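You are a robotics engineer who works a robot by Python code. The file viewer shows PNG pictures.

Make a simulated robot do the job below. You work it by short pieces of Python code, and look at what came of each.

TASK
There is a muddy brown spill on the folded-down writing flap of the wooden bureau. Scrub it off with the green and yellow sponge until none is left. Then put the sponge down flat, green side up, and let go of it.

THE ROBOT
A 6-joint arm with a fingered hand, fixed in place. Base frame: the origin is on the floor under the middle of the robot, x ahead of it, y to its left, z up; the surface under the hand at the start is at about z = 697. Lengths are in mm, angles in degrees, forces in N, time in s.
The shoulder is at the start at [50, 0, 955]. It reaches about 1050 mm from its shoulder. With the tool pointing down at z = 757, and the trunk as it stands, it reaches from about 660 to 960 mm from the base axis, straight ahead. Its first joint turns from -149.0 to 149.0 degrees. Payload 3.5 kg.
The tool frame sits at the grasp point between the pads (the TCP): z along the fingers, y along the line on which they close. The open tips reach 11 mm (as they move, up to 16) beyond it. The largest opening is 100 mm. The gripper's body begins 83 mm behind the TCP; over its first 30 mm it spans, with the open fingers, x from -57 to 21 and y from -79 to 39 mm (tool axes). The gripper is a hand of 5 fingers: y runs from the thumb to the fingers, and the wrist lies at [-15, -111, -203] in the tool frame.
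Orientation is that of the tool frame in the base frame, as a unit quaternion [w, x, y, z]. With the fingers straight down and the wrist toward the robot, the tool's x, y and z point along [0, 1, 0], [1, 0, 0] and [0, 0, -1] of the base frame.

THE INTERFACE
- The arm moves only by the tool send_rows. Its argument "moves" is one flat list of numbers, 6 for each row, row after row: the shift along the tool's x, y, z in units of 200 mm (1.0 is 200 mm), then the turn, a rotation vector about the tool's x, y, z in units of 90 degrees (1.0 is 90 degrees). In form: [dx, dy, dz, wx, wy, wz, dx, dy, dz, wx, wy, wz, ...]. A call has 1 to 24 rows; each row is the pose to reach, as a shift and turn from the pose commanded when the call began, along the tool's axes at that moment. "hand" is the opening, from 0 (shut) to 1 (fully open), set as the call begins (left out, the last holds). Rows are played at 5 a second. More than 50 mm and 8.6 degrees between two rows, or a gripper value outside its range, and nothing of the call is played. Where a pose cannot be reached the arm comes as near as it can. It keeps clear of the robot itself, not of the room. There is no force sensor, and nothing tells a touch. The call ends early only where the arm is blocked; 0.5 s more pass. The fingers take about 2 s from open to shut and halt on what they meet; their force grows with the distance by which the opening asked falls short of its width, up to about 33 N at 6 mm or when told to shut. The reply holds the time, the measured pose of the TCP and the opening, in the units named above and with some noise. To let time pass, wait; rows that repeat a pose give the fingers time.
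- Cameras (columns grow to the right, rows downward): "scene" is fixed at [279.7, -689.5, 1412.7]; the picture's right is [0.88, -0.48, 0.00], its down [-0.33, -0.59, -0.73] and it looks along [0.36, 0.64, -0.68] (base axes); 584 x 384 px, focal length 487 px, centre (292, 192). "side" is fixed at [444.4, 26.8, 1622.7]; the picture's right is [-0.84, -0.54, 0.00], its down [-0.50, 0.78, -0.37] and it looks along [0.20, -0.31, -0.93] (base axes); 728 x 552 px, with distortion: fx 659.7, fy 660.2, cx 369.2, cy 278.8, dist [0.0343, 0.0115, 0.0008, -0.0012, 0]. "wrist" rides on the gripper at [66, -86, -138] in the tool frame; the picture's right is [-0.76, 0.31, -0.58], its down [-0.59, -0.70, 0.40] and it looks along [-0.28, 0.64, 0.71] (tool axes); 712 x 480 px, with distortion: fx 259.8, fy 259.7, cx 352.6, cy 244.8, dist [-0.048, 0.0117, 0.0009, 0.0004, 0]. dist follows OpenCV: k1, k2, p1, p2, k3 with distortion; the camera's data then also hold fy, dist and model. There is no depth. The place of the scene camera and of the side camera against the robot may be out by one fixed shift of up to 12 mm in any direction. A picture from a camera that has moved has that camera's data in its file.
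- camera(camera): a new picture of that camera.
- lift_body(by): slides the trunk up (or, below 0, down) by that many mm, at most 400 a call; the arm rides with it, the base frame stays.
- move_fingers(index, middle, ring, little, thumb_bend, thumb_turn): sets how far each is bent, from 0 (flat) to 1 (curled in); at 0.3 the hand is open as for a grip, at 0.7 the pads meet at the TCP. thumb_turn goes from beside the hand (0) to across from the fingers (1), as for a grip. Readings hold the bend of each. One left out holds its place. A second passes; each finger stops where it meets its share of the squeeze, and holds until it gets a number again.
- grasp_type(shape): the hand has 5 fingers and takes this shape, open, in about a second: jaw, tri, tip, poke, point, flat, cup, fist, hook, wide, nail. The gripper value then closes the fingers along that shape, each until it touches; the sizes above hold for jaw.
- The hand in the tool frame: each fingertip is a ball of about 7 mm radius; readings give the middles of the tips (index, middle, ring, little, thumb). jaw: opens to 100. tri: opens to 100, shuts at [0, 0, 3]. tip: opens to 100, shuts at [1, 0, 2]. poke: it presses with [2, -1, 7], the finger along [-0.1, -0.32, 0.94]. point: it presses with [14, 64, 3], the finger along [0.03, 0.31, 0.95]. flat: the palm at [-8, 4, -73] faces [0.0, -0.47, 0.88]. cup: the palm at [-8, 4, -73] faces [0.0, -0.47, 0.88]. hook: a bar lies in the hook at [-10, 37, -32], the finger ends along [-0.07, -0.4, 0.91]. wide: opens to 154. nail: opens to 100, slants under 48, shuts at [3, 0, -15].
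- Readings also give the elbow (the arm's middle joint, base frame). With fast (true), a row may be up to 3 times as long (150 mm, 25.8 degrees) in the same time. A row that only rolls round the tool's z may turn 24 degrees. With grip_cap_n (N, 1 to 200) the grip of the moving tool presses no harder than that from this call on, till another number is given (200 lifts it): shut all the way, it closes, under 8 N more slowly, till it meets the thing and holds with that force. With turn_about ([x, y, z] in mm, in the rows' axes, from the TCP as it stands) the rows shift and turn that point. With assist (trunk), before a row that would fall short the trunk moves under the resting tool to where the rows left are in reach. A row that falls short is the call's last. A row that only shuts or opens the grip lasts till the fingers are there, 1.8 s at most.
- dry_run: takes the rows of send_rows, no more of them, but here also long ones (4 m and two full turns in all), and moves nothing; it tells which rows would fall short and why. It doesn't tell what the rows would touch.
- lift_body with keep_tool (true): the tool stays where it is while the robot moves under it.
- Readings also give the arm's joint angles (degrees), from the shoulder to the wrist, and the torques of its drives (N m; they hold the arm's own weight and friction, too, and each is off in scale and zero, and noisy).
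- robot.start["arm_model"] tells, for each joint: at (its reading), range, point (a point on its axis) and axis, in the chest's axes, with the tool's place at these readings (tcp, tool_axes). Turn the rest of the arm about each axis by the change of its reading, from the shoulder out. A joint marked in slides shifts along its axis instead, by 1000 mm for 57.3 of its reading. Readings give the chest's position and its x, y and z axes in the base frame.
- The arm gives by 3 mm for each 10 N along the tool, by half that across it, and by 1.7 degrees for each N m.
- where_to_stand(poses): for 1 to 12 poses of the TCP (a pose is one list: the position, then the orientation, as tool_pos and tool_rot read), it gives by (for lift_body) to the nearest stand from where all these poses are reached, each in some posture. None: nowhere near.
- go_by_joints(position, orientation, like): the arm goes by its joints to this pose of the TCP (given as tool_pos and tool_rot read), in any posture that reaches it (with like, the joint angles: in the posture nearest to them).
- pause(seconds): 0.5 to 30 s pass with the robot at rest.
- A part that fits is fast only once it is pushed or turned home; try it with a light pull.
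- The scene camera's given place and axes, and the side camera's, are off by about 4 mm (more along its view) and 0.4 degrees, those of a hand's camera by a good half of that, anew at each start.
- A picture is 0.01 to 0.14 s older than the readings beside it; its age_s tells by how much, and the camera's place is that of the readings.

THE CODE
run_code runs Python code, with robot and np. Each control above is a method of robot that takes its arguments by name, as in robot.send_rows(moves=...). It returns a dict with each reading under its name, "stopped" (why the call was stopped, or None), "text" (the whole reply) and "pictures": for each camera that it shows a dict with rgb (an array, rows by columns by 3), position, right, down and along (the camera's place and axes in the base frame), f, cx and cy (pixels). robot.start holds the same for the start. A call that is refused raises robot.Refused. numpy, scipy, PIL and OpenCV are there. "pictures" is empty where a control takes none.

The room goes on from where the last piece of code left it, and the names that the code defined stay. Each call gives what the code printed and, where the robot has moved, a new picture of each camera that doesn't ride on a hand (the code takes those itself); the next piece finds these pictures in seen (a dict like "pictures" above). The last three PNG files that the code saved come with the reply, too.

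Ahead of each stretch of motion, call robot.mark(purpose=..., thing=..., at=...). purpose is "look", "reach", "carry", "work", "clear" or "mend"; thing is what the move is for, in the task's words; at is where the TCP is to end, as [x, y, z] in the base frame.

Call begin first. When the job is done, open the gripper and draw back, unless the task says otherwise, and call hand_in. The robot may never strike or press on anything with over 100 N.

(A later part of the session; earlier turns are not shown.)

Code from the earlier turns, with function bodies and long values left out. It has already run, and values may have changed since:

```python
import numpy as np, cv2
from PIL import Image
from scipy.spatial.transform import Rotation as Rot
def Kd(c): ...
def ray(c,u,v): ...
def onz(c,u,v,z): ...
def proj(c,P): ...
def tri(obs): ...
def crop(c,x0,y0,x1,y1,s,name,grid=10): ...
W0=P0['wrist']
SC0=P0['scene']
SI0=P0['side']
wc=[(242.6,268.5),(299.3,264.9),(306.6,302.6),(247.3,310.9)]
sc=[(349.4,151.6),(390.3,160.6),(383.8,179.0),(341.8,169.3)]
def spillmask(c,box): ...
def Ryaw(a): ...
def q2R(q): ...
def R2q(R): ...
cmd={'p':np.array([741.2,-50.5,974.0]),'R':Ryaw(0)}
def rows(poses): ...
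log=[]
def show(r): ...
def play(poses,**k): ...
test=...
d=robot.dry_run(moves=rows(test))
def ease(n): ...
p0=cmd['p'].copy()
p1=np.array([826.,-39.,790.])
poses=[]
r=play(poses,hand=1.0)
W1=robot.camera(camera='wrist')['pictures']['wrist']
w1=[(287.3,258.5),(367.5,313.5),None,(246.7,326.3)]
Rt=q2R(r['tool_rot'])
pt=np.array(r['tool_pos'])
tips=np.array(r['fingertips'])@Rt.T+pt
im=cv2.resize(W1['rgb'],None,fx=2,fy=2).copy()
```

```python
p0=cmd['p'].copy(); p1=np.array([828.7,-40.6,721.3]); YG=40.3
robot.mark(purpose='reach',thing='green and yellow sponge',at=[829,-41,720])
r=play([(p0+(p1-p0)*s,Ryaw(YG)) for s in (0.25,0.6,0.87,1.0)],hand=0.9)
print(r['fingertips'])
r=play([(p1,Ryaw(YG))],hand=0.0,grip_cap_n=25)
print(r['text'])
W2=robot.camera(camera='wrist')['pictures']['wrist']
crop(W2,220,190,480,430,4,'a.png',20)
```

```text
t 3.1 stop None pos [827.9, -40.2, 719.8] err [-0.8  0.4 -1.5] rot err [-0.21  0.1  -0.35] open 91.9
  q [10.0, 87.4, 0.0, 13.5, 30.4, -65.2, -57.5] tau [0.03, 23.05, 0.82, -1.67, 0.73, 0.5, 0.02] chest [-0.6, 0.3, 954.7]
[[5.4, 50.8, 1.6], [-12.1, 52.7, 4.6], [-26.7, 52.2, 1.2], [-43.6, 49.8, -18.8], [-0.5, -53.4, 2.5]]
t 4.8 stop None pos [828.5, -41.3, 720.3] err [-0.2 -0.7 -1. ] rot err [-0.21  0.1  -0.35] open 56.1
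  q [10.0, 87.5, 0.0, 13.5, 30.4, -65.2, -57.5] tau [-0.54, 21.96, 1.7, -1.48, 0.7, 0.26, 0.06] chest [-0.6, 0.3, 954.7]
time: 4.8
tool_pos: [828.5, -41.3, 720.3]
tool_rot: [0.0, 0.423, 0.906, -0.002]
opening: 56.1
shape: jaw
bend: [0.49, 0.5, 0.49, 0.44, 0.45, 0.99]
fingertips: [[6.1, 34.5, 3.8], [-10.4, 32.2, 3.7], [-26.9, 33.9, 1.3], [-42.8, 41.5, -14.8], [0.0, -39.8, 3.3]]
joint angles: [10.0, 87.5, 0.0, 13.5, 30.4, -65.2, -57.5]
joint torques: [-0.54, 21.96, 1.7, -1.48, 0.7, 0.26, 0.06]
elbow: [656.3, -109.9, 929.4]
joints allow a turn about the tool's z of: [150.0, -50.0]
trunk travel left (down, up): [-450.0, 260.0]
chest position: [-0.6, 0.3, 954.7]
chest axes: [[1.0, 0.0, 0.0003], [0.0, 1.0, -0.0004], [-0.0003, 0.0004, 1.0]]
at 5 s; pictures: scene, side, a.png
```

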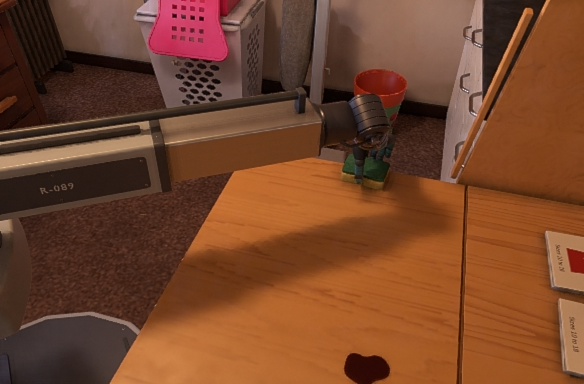

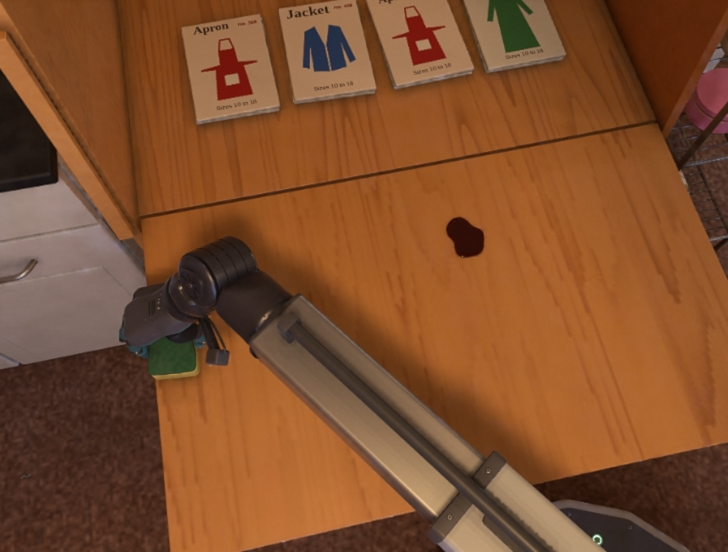

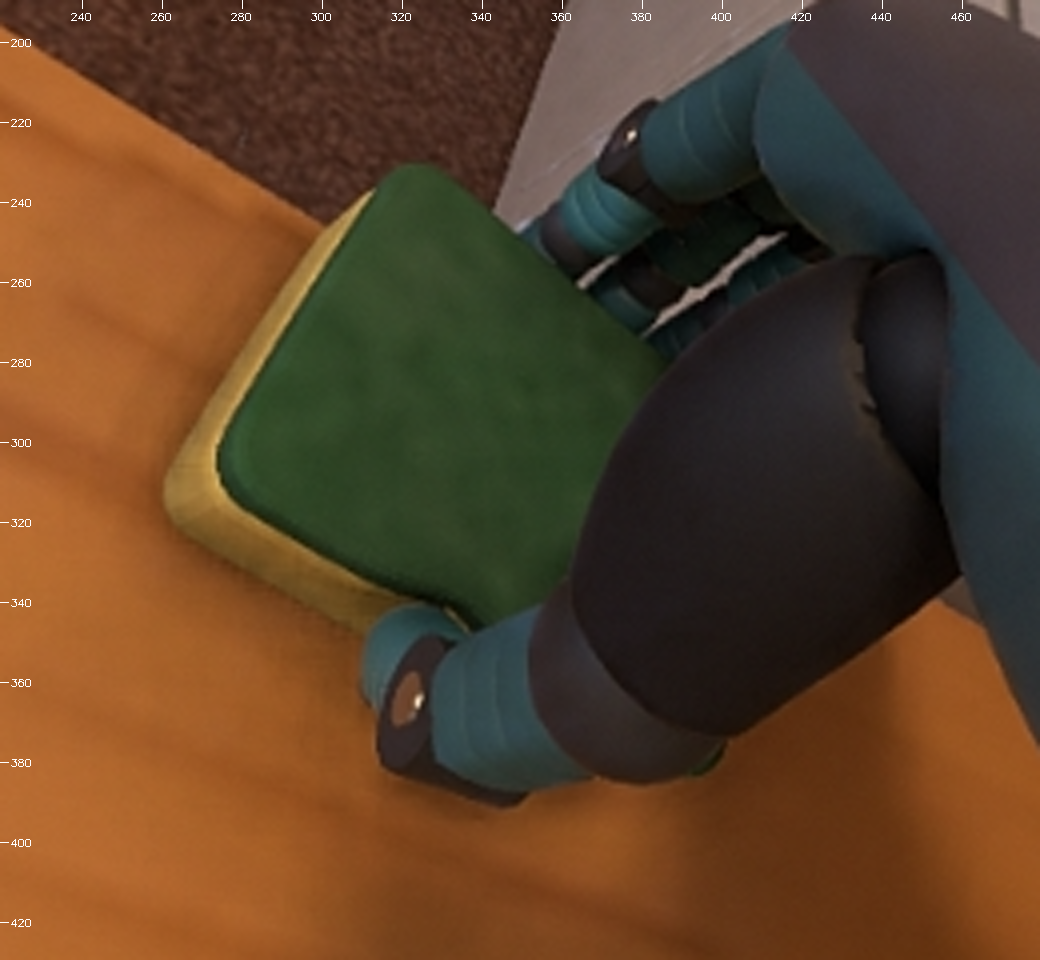

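```python
Rt=q2R(r['tool_rot']);pt=np.array(r['tool_pos'])
for uv in [(321.5,226),(268.5,311)]:
    print('corner in tool',(Rt.T@(onz(W2,*uv,727)-pt)).round(1))
YW=10.
RW=Ryaw(YW); ex,ey=RW[:,0],RW[:,1]
m=spillmask(SI0,(435,205,500,270));v,u=np.nonzero(m);Q=np.array([onz(SI0,a,b,697) for a,b in zip(u,v)])+[8.5,-5,0]
print('spill',Q.mean(0),'x ext',(Q@ex).min(),(Q@ex).max(),'y ext',(Q@ey).min(),(Q@ey).max())
cx_=((Q@ex).min()+(Q@ex).max())/2; cy_=((Q@ey).min()+(Q@ey).max())/2
SP=ex*cx_+ey*cy_
pA=cmd['p'].copy(); pB=SP+ex*6+ey*72+[0,0,750]
def bez(P,t):
    P=[np.array(p,float) for p in P]
    while len(P)>1: P=[(1-t)*a+t*b for a,b in zip(P,P[1:])]
    return P[0]
def along(P,fr):
    T=np.linspace(0,1,400);C=np.array([bez(P,t) for t in T]);L=np.r_[0,np.cumsum(np.linalg.norm(np.diff(C,axis=0),axis=1))]
    return [np.array([np.interp(f*L[-1],L,C[:,k]) for k in range(3)]) for f in fr],L[-1]
fr=ease(13)
pts,L=along([pA,pA+[0,0,75],pB+[0,0,45],pB],fr)
poses=[(p,Ryaw(YG+(YW-YG)*np.clip((f-0.04)/0.96,0,1))) for p,f in zip(pts,fr)]
print(L,np.array(pts).round(0).tolist())
print(robot.dry_run(moves=rows(poses))['text'])
robot.mark(purpose='carry',thing='green and yellow sponge',at=[float(round(v)) for v in pB])
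r=play(poses)
print(r['fingertips'])
W3=robot.camera(camera='wrist')['pictures']['wrist']
Image.fromarray(W3['rgb']).resize((1424,960),Image.LANCZOS).save('w1.png')
```

```text
corner in tool [40.6 28.3 -6.9]
corner in tool [ 42.2 -39.2  -6.6]
spill [ 566.18653744 -427.08857083  697.        ] x ext -548.5544818288337 -485.77898141870986 y ext 452.6585128857791 516.5206542479802
440.08020707072086 [[825.0, -49.0, 739.0], [814.0, -69.0, 753.0], [799.0, -97.0, 763.0], [783.0, -128.0, 771.0], [764.0, -163.0, 776.0], [745.0, -200.0, 779.0], [725.0, -238.0, 781.0], [706.0, -275.0, 781.0], [688.0, -310.0, 779.0], [671.0, -342.0, 776.0], [656.0, -371.0, 771.0], [644.0, -394.0, 763.0], [637.0, -407.0, 750.0]]
every row is in reach
fingertips at the last pose, as now bent (base frame): [[669.0, -395.0, 746.0], [670.0, -412.0, 746.0], [675.0, -427.0, 749.0], [686.0, -442.0, 765.0], [597.0, -414.0, 747.0]]
t 8.7 stop None pos [636.9, -407.1, 748.5] err [ 0.  -0.3 -1.5] rot err [ 0.01 -0.16 -0.02] open 46.0
  q [42.6, 89.7, 0.0, 9.9, 31.0, -68.2, -58.7] tau [-0.86, 20.79, 1.02, -0.35, 0.67, 0.46, 0.02] chest [-0.6, 0.2, 953.6]
[[5.9, 5.2, 1.9], [-10.2, 3.0, 4.2], [-28.5, 1.0, 0.5], [-42.8, 52.9, -21.8], [1.5, -57.9, 3.0]]
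at 9 s; pictures: scene, side, w1.png
```

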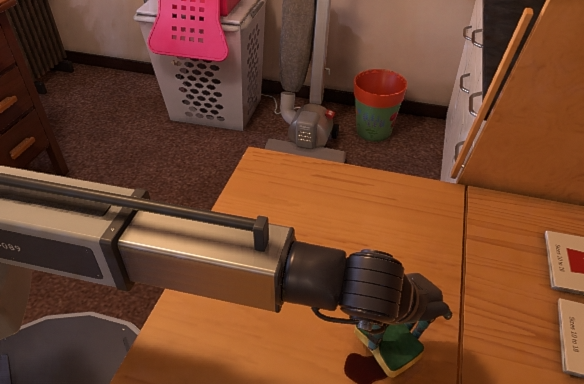

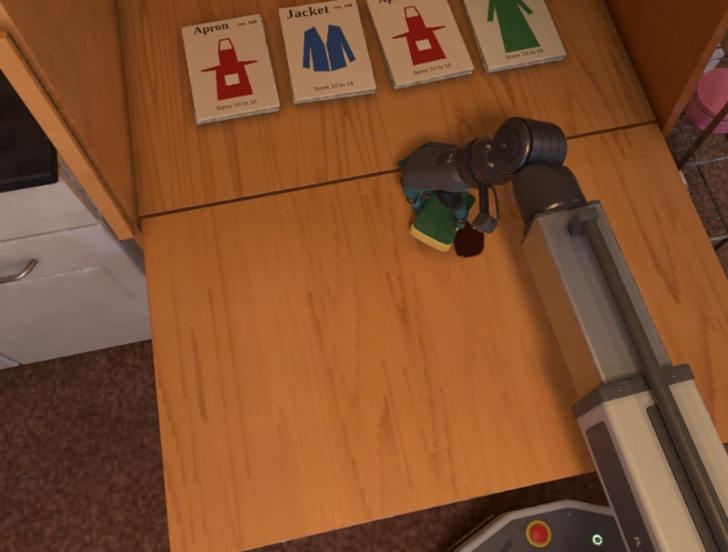

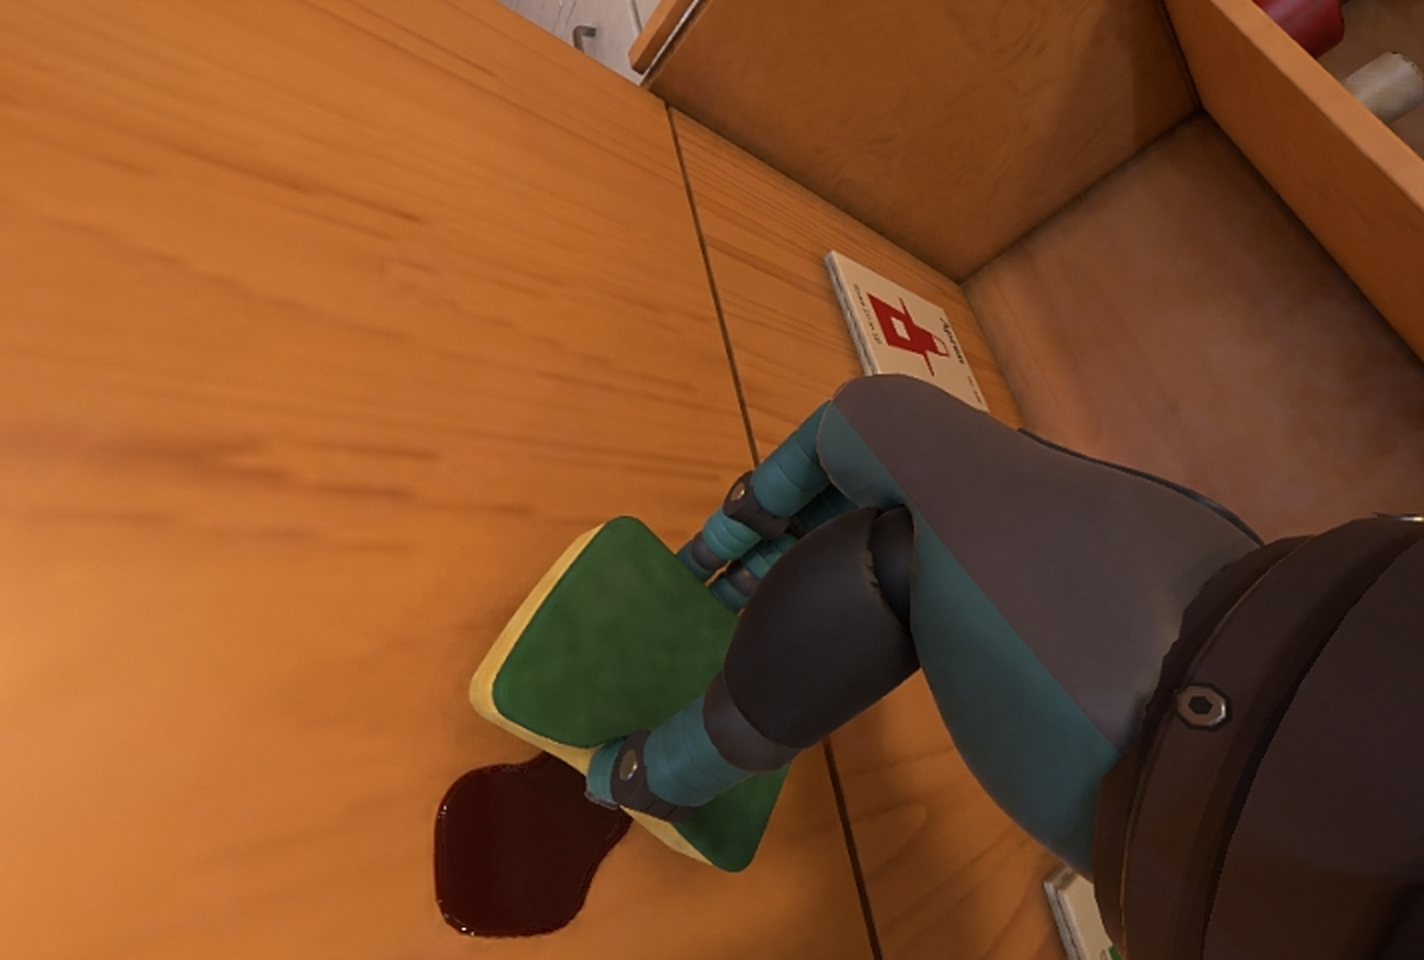

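```python
print(r['text'])
SC3,SI3=seen['scene'],seen['side']
crop(W3,210,240,420,470,4,'a.png',20)
crop(SC3,335,295,455,384,9,'b.png')
crop(SI3,390,165,500,270,9,'c.png')
```

```text
time: 8.7
tool_pos: [636.9, -407.1, 748.5]
tool_rot: [0.001, 0.643, 0.766, 0.001]
opening: 46.0
shape: jaw
bend: [0.71, 0.71, 0.71, 0.31, 0.3, 0.99]
fingertips: [[5.9, 5.2, 1.9], [-10.2, 3.0, 4.2], [-28.5, 1.0, 0.5], [-42.8, 52.9, -21.8], [1.5, -57.9, 3.0]]
joint angles: [42.6, 89.7, 0.0, 9.9, 31.0, -68.2, -58.7]
joint torques: [-0.86, 20.79, 1.02, -0.35, 0.67, 0.46, 0.02]
elbow: [455.7, -373.7, 950.0]
joints allow a turn about the tool's z of: [170.0, -80.0]
trunk travel left (down, up): [-450.0, 260.0]
chest position: [-0.6, 0.2, 953.6]
chest axes: [[1.0, 0.0, 0.0008], [0.0, 1.0, 0.0003], [-0.0008, -0.0003, 1.0]]
at 9 s; pictures: a.png, b.png, c.png
```

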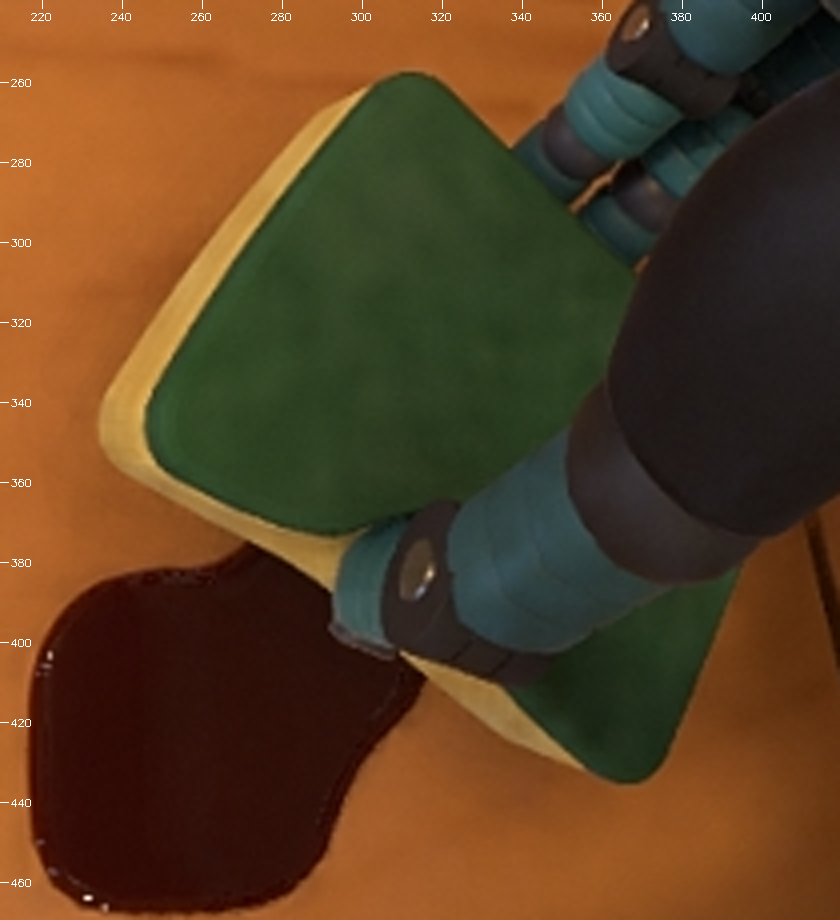

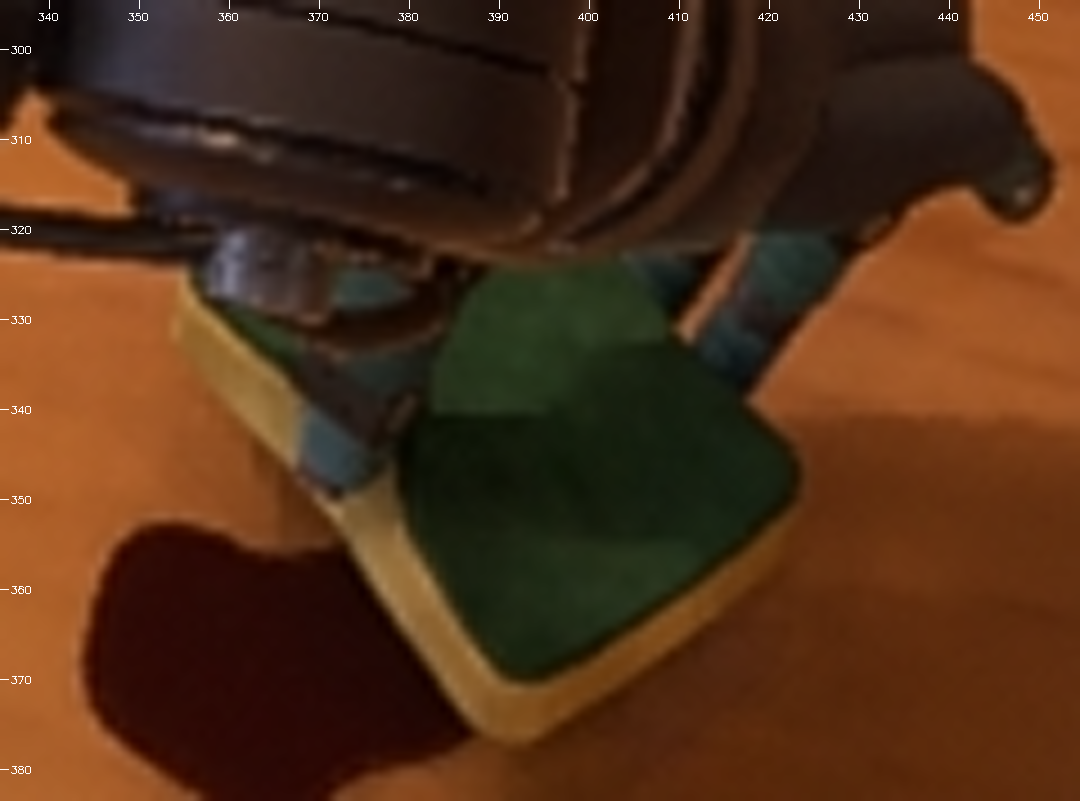

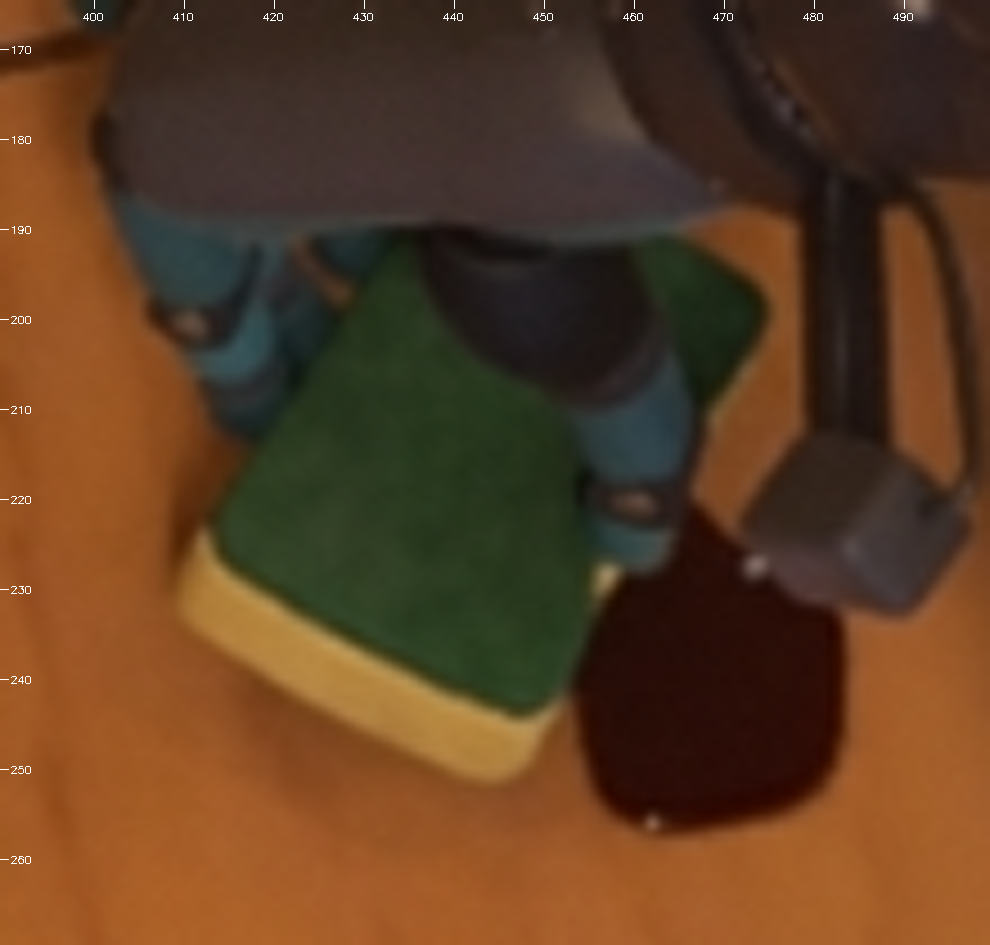

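```python
def shifted(c,d):
    c=dict(c);c['position']=np.array(c['position'])+d;return c
Rt=q2R(r['tool_rot']);pt=np.array(r['tool_pos'])
m=spillmask(W3,(210,380,290,475));v,u=np.nonzero(m);Qw=np.array([onz(W3,a,b,697) for a,b in zip(u,v)])
print('wrist spill x',(Qw@ex).min(),(Qw@ex).max(),'y',(Qw@ey).min(),(Qw@ey).max())
print('side  spill x',(Q@ex).min(),(Q@ex).max(),'y',(Q@ey).min(),(Q@ey).max())
SIc=shifted(SI3,[8.5,-5,0]);SCc=shifted(SC3,[7,-6,0])
for n,obs in [('top +x+y',[(W3,311,252),(SIc,412.3,225.5)]),('top +x-y',[(W3,241,353),(SIc,450,246)]),('top -x-y',[(W3,371,442),(SIc,476.5,197),(SCc,391.5,371)]),('bot +x-y',[(W3,230,353),(SIc,446,253)])]:
    p,e=tri(obs);print(n,p.round(1),e,'tool',(Rt.T@(p-pt)).round(1))
for z in (-7,):
    for n,c,uv in [('+x+y',W3,(311,252)),('+x-y',W3,(241,353)),('-x-y',W3,(371,442)),('-x+y',SCc,(425.5,347))]:
        print(n,(Rt.T@(onz(c,*uv,pt[2]-z)-pt)).round(1))
```

```text
wrist spill x -539.67187017913 -484.1207608966654 y 452.1373429872764 502.56994342311907
side  spill x -548.5544818288337 -485.77898141870986 y 452.6585128857791 516.5206542479802
top +x+y [ 631.4 -369.2  763.9] [0.0, 0.0] tool [ 38.2   1.2 -15.4]
top +x-y [ 570.8 -377.7  748.3] [0.4, 0.4] tool [ 40.4 -60.   -0. ]
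top -x-y [ 577.2 -467.5  748.4] [1.0, 1.8, 0.9] tool [-49.2 -69.2  -0.1]
bot +x-y [ 573.4 -376.8  721.4] [0.7, 0.7] tool [ 40.9 -57.4  26.9]
+x+y [36.4  7.1 -7. ]
+x-y [ 41.9 -61.7  -7.2]
-x-y [-42.3 -70.5  -7.2]
-x+y [-56.5  -6.4  -7. ]
at 9 s; pictures: none, as the robot has not moved
```

```python
p0=cmd['p'].copy(); p1=p0+ey*8; p1[2]=717.5
robot.mark(purpose='work',thing='muddy brown spill',at=[float(round(v)) for v in p1])
r=play([(p0+(p1-p0)*s,RW) for s in (0.4,0.7,0.9,1.0)])
print(r['fingertips'],r['bend'])
W4=robot.camera(camera='wrist')['pictures']['wrist']
crop(W4,210,240,420,480,4,'a.png',20)
crop(robot.camera(camera='scene')['pictures']['scene'],335,295,455,384,9,'b.png')
crop(robot.camera(camera='side')['pictures']['side'],390,165,500,270,9,'c.png')
```

```text
t 9.9 stop None pos [643.8, -405.3, 720.4] err [-1.   0.1  2.9] rot err [-0.01  0.16 -0.18] open 7.2
  q [41.9, 87.2, 0.0, 10.2, 31.0, -65.8, -59.4] tau [-1.58, 15.66, 1.08, 0.05, 0.49, 0.29, -0.02] chest [-1.1, 0.4, 953.7]
[[6.2, -1.6, -0.4], [-11.3, -3.4, 2.9], [-28.5, 1.0, 0.5], [-42.9, 49.6, -19.0], [2.8, -32.4, 2.5]] [0.74, 0.73, 0.71, 0.34, 0.55, 0.99]
at 11 s; pictures: scene, side, a.png, b.png, c.png
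```

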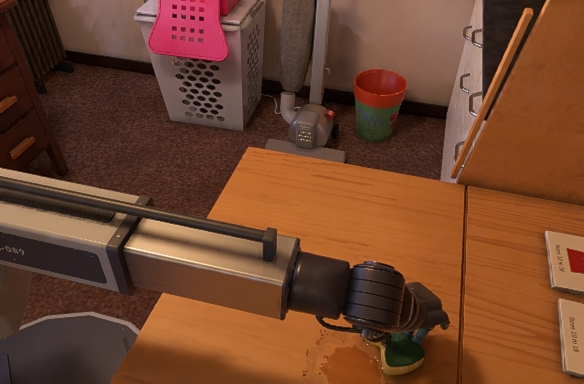

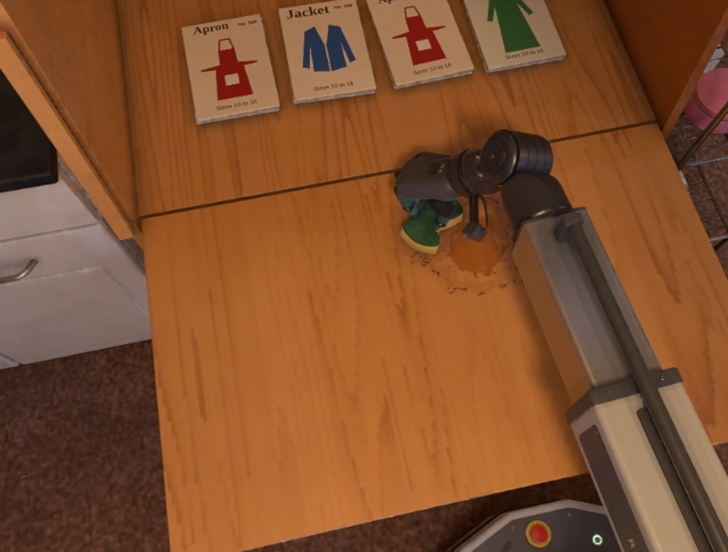

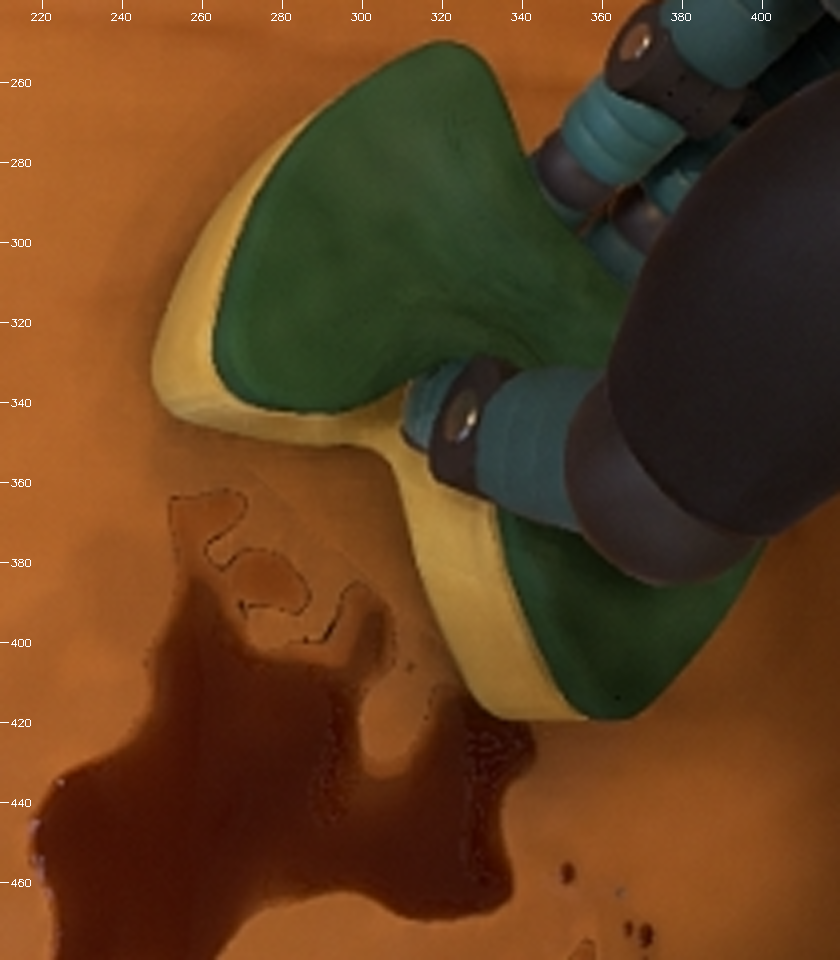

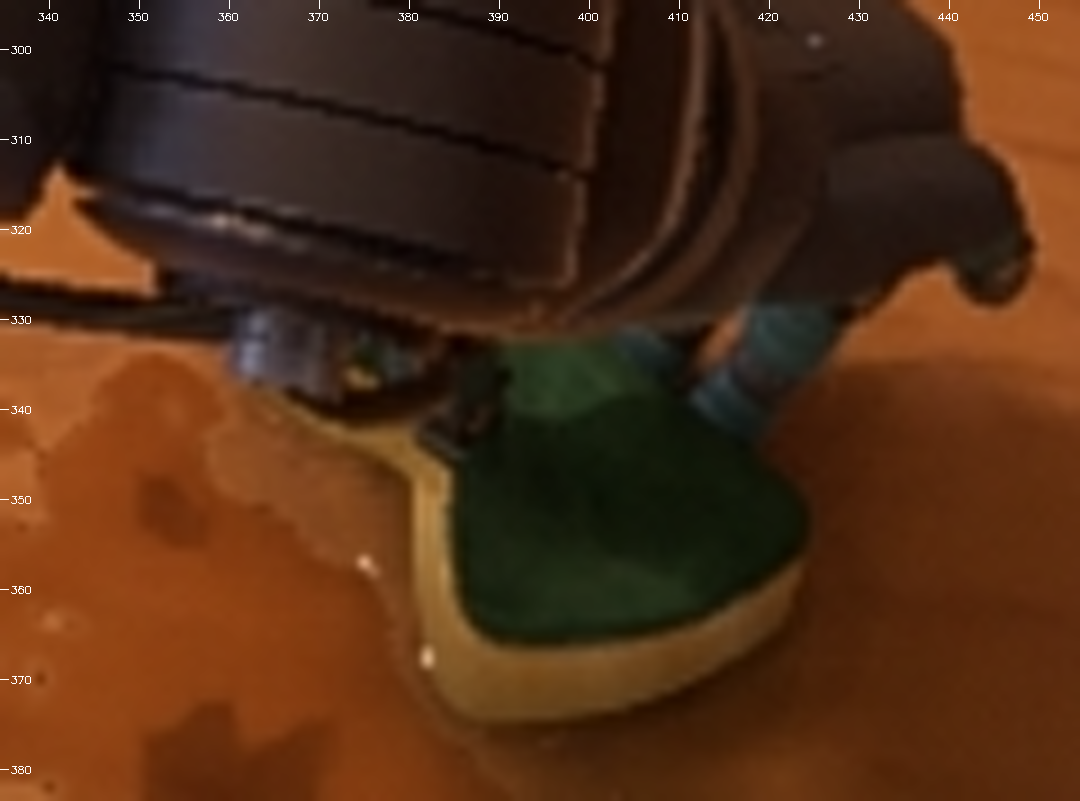

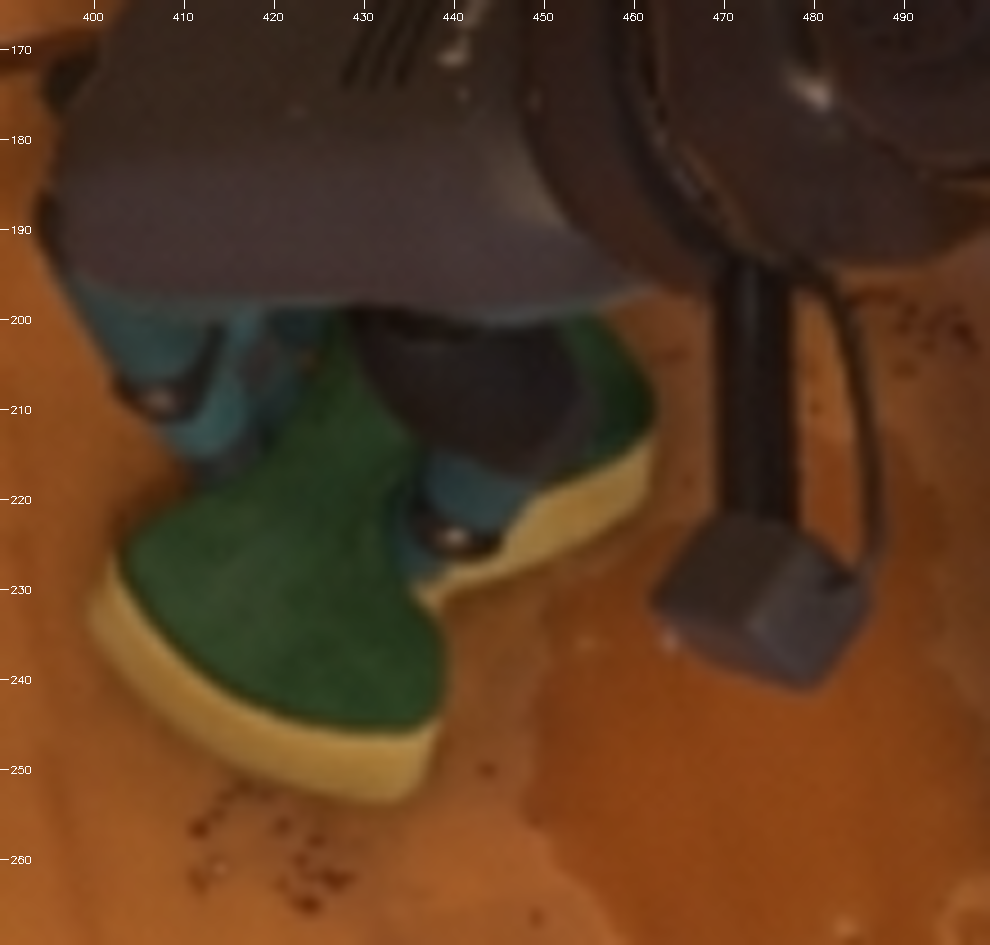

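```python
SC4,SI4=seen['scene'],seen['side']
w=robot.camera(camera='wrist');print(w['text'])
W4b=w['pictures']['wrist']
Image.fromarray(W4b['rgb']).resize((1424,960),Image.LANCZOS).save('a.png')
crop(SC4,285,295,465,384,8,'b.png')
crop(SI4,380,150,560,320,6,'c.png')
```

```text
taken
at 14 s; pictures: a.png, b.png, c.png
```

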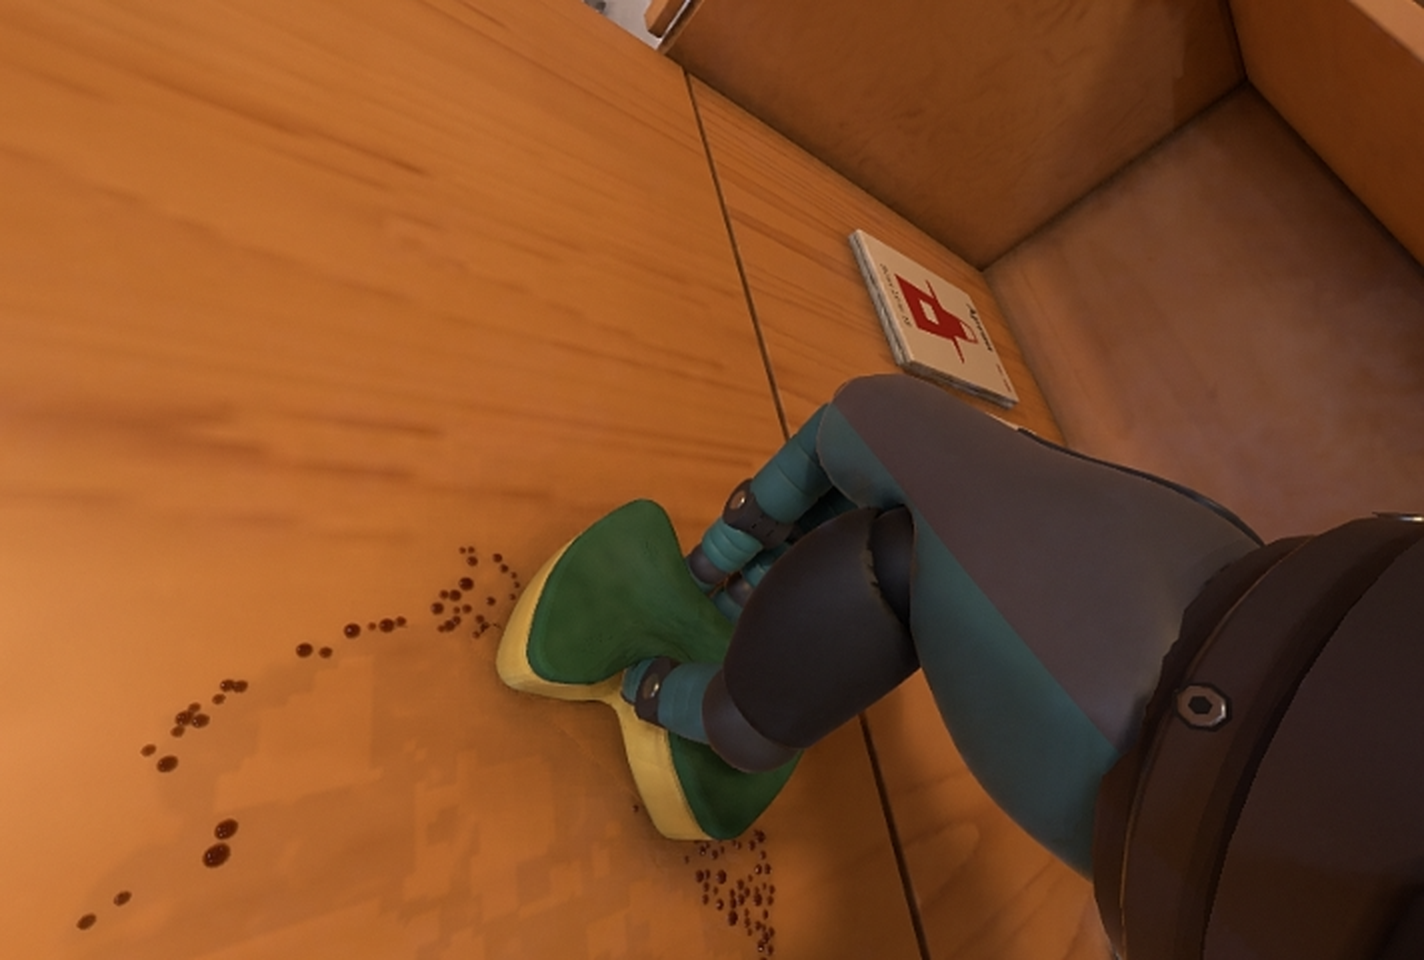

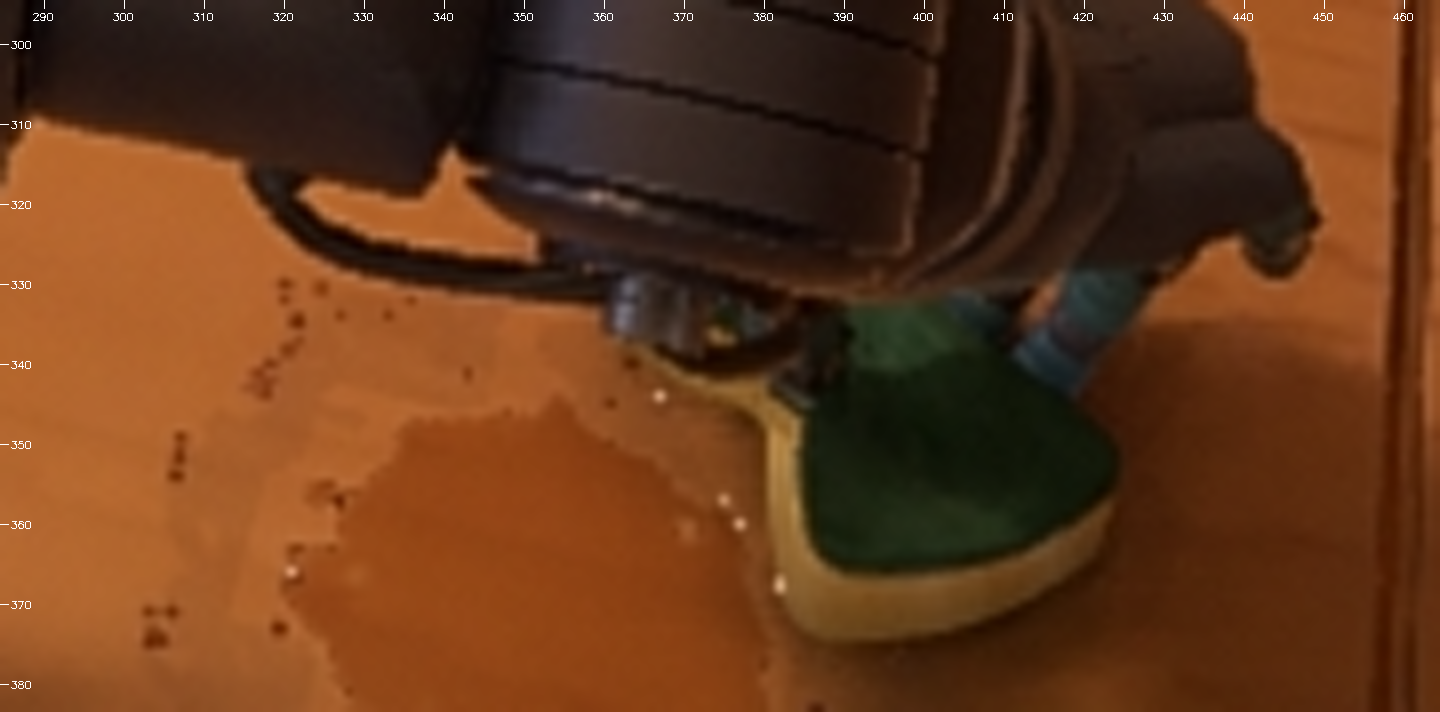

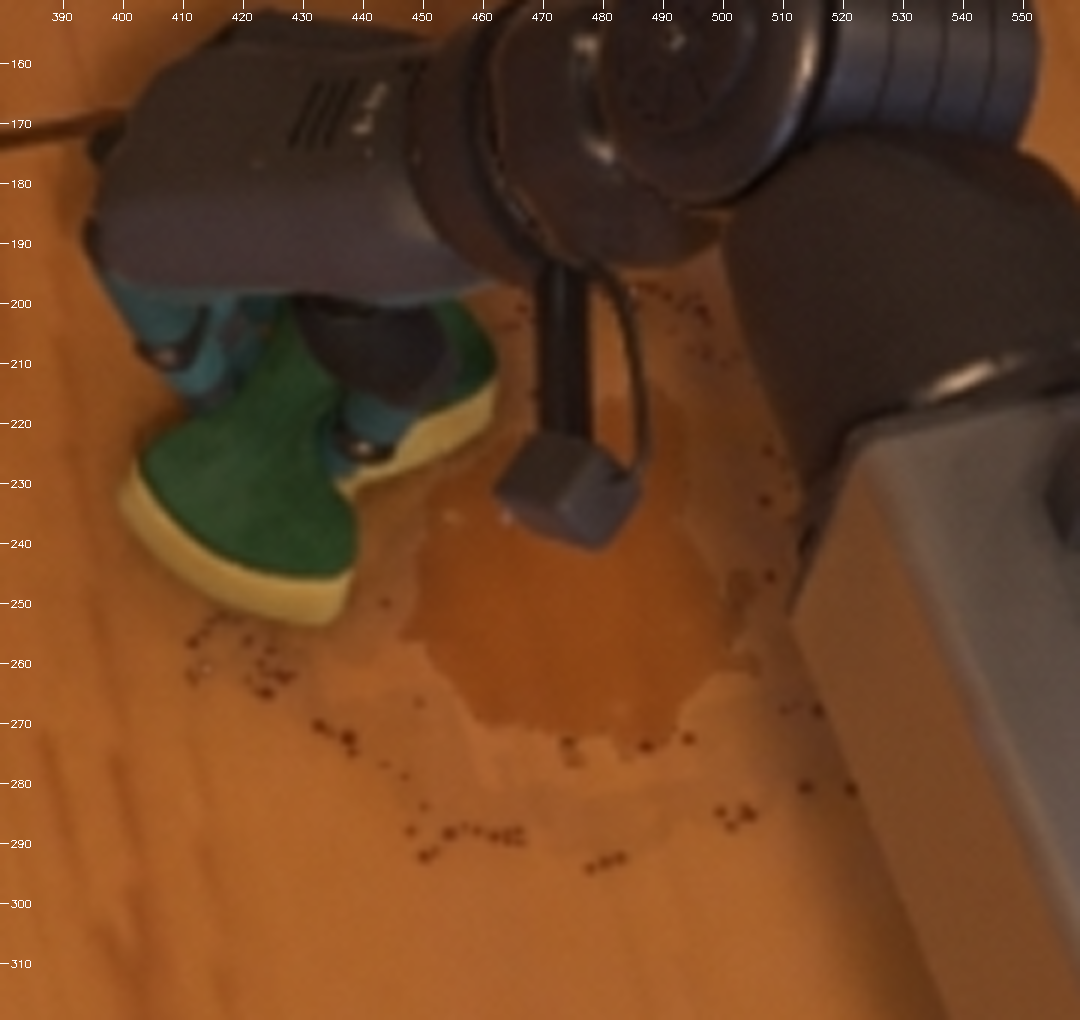

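```python
SI5=robot.camera(camera='side')['pictures']['side'];SC5=robot.camera(camera='scene')['pictures']['scene'];W5=robot.camera(camera='wrist')['pictures']['wrist']
# top view in wiping axes: columns = ey, rows = -ex
def topview(c,y0=340,y1=660,x0=-680,x1=-360,s=3,off=(0,0,0)):
    yy,xx=np.meshgrid(np.arange(y0,y1,1/s),np.arange(x1,x0,-1/s))
    P=xx[...,None]*ex+yy[...,None]*ey+np.array([0,0,697.])
    cc=shifted(c,np.array(off,float))
    K,d=Kd(cc);R=np.array([cc['right'],cc['down'],cc['along']]);Qc=(P-cc['position'])@R.T
    a=Qc[...,0]/Qc[...,2];b=Qc[...,1]/Qc[...,2];r2=a*a+b*b;k=1+d[0]*r2+d[1]*r2*r2
    u=K[0,0]*(a*k+2*d[2]*a*b+d[3]*(r2+2*a*a))+K[0,2];v=K[1,1]*(b*k+d[2]*(r2+2*b*b)+2*d[3]*a*b)+K[1,2]
    u[Qc[...,2]<1]=-10
    return cv2.remap(c['rgb'],u.astype(np.float32),v.astype(np.float32),cv2.INTER_CUBIC)
def gridit(im,y0=340,y1=660,x0=-680,x1=-360,s=3):
    im=im.copy()
    for y in range(y0+20,y1,20):
        X=int((y-y0)*s);cv2.line(im,(X,0),(X,8),(255,255,255),1);cv2.putText(im,str(y),(X-12,20),0,.38,(255,255,255),1)
    for x in range(x0+20,x1,20):
        Y=int((x1-x)*s);cv2.line(im,(0,Y),(8,Y),(255,255,255),1);cv2.putText(im,str(x),(10,Y+4),0,.38,(255,255,255),1)
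    return im
OSI=(8.5,-5,0);OSC=(7,-6,0)
Image.fromarray(gridit(topview(SI5,off=OSI))).save('a.png')
Image.fromarray(gridit(topview(W5))).save('b.png')
Image.fromarray(gridit(topview(SC5,off=OSC))).save('c.png')
```

```text
at 16 s; pictures: a.png, b.png, c.png
```

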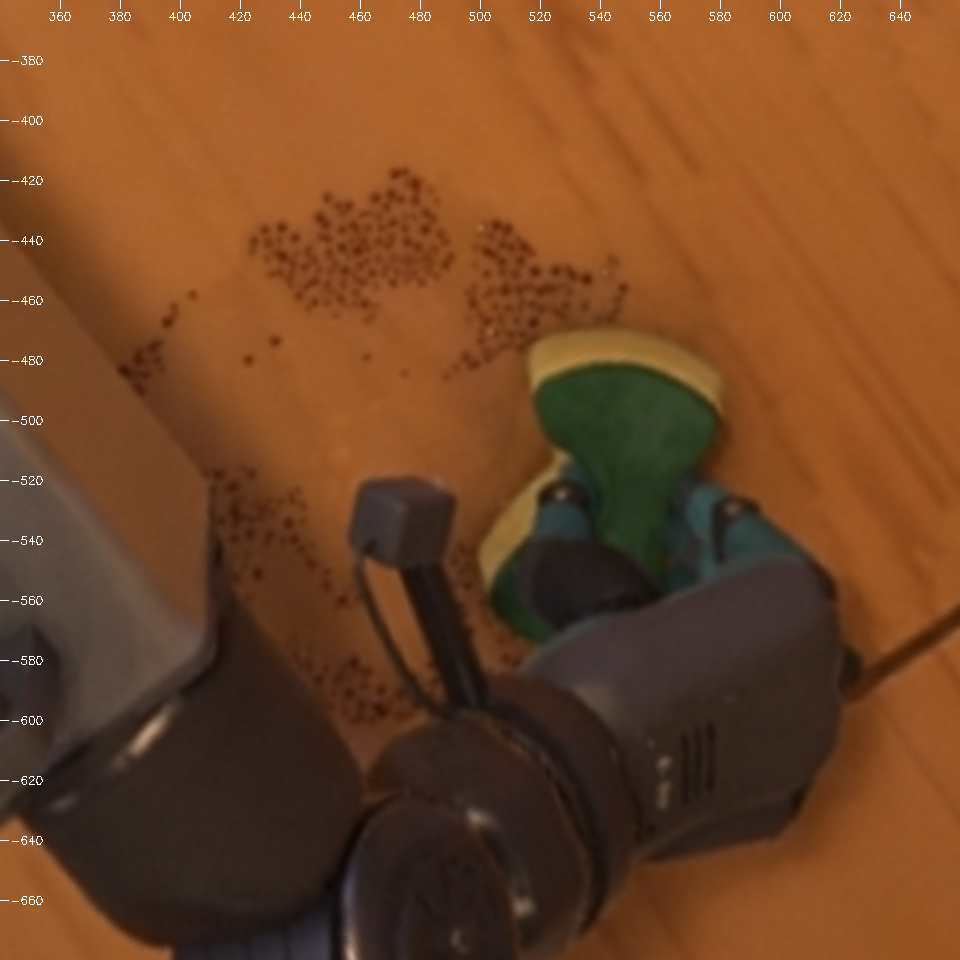

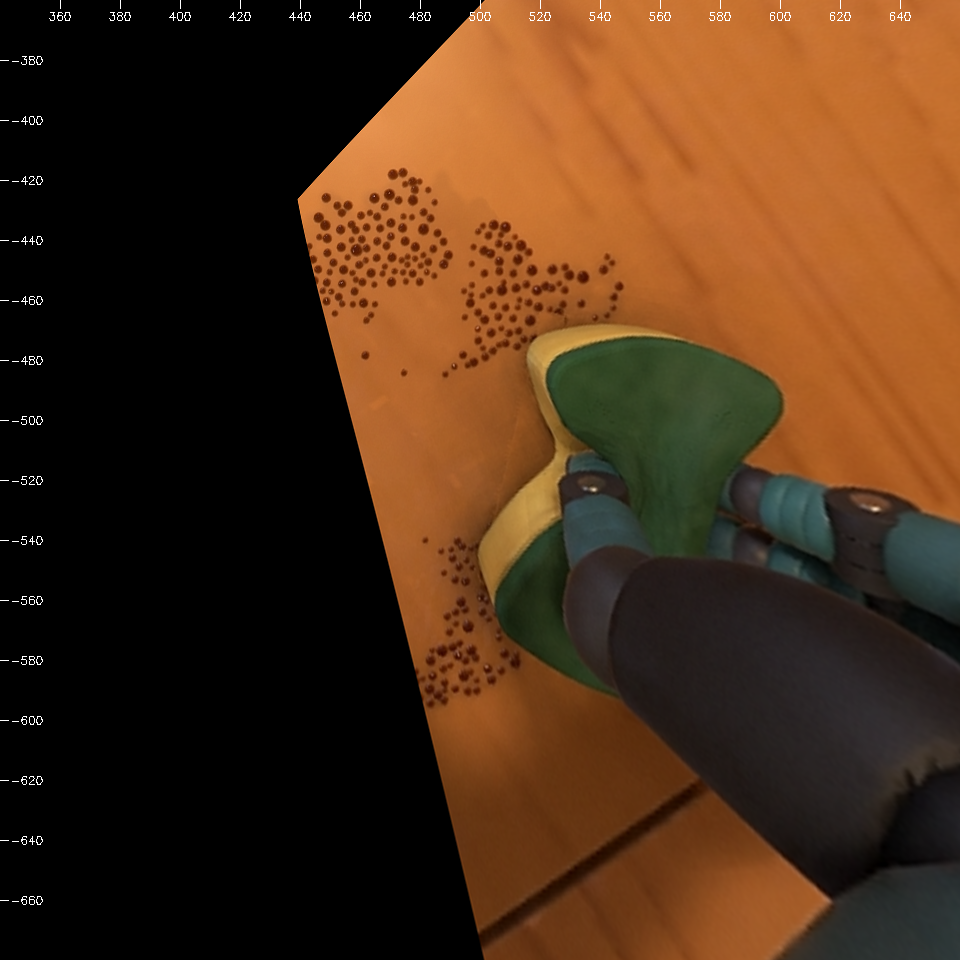

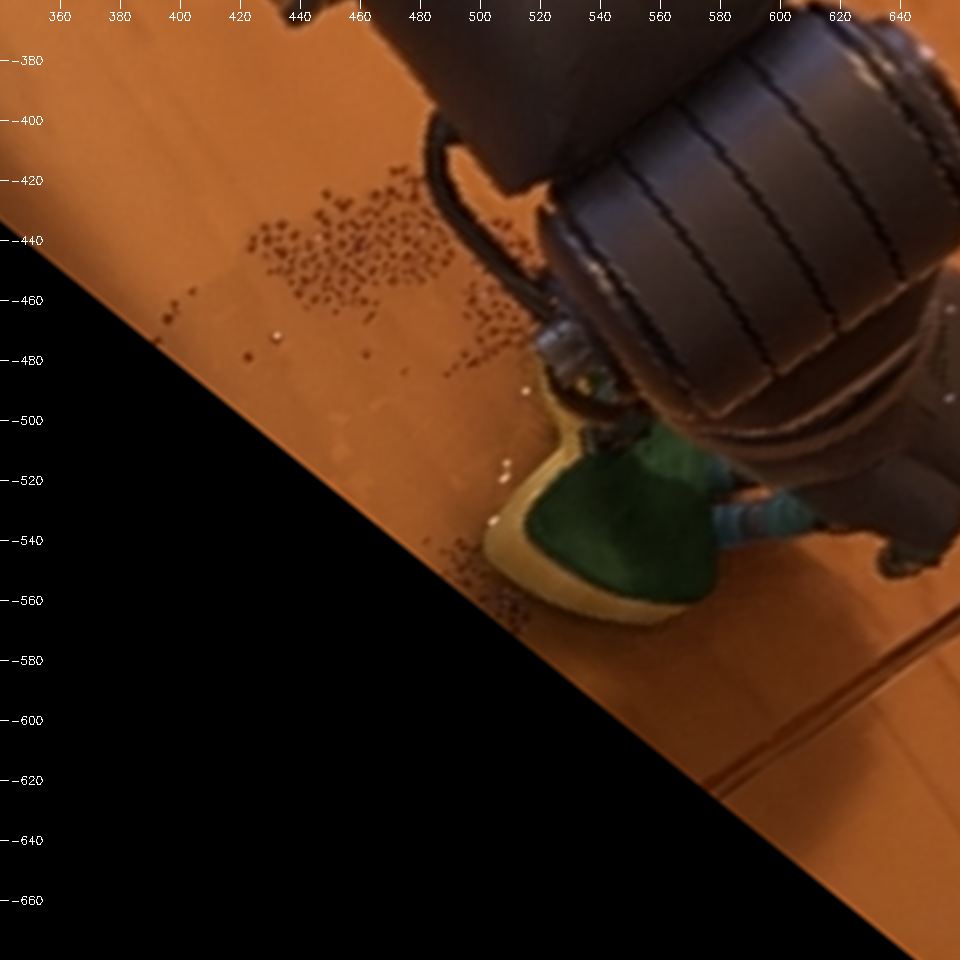

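```python
p1=cmd['p'].copy(); p1[2]=718.5
robot.mark(purpose='mend',thing='green and yellow sponge',at=[float(round(v)) for v in p1])
r=play([(p1,RW)]*3,hand=0.46)
print(r['fingertips'],r['bend'])
W6=robot.camera(camera='wrist')['pictures']['wrist'];SI6=robot.camera(camera='side')['pictures']['side']
crop(W6,210,200,440,440,4,'a.png',20)
Image.fromarray(gridit(topview(SI6,off=OSI))).save('b.png')
crop(robot.camera(camera='scene')['pictures']['scene'],335,295,455,384,9,'c.png')
```

```text
t 17.1 stop None pos [646.2, -406.3, 718.4] err [ 1.4 -0.9 -0.1] rot err [ 0.    0.   -0.02] open 52.8
  q [41.9, 87.1, 0.0, 10.2, 31.2, -65.7, -59.5] tau [-0.69, 18.92, 1.36, -1.15, 0.93, 0.47, -0.03] chest [-0.7, 0.3, 953.6]
[[5.8, 36.7, 3.1], [-9.7, 35.7, 1.9], [-26.6, 32.4, -0.2], [-42.2, 33.1, -12.8], [-1.4, -32.8, 2.5]] [0.47, 0.47, 0.5, 0.52, 0.5, 1.0]
at 19 s; pictures: scene, side, a.png, b.png, c.png
```

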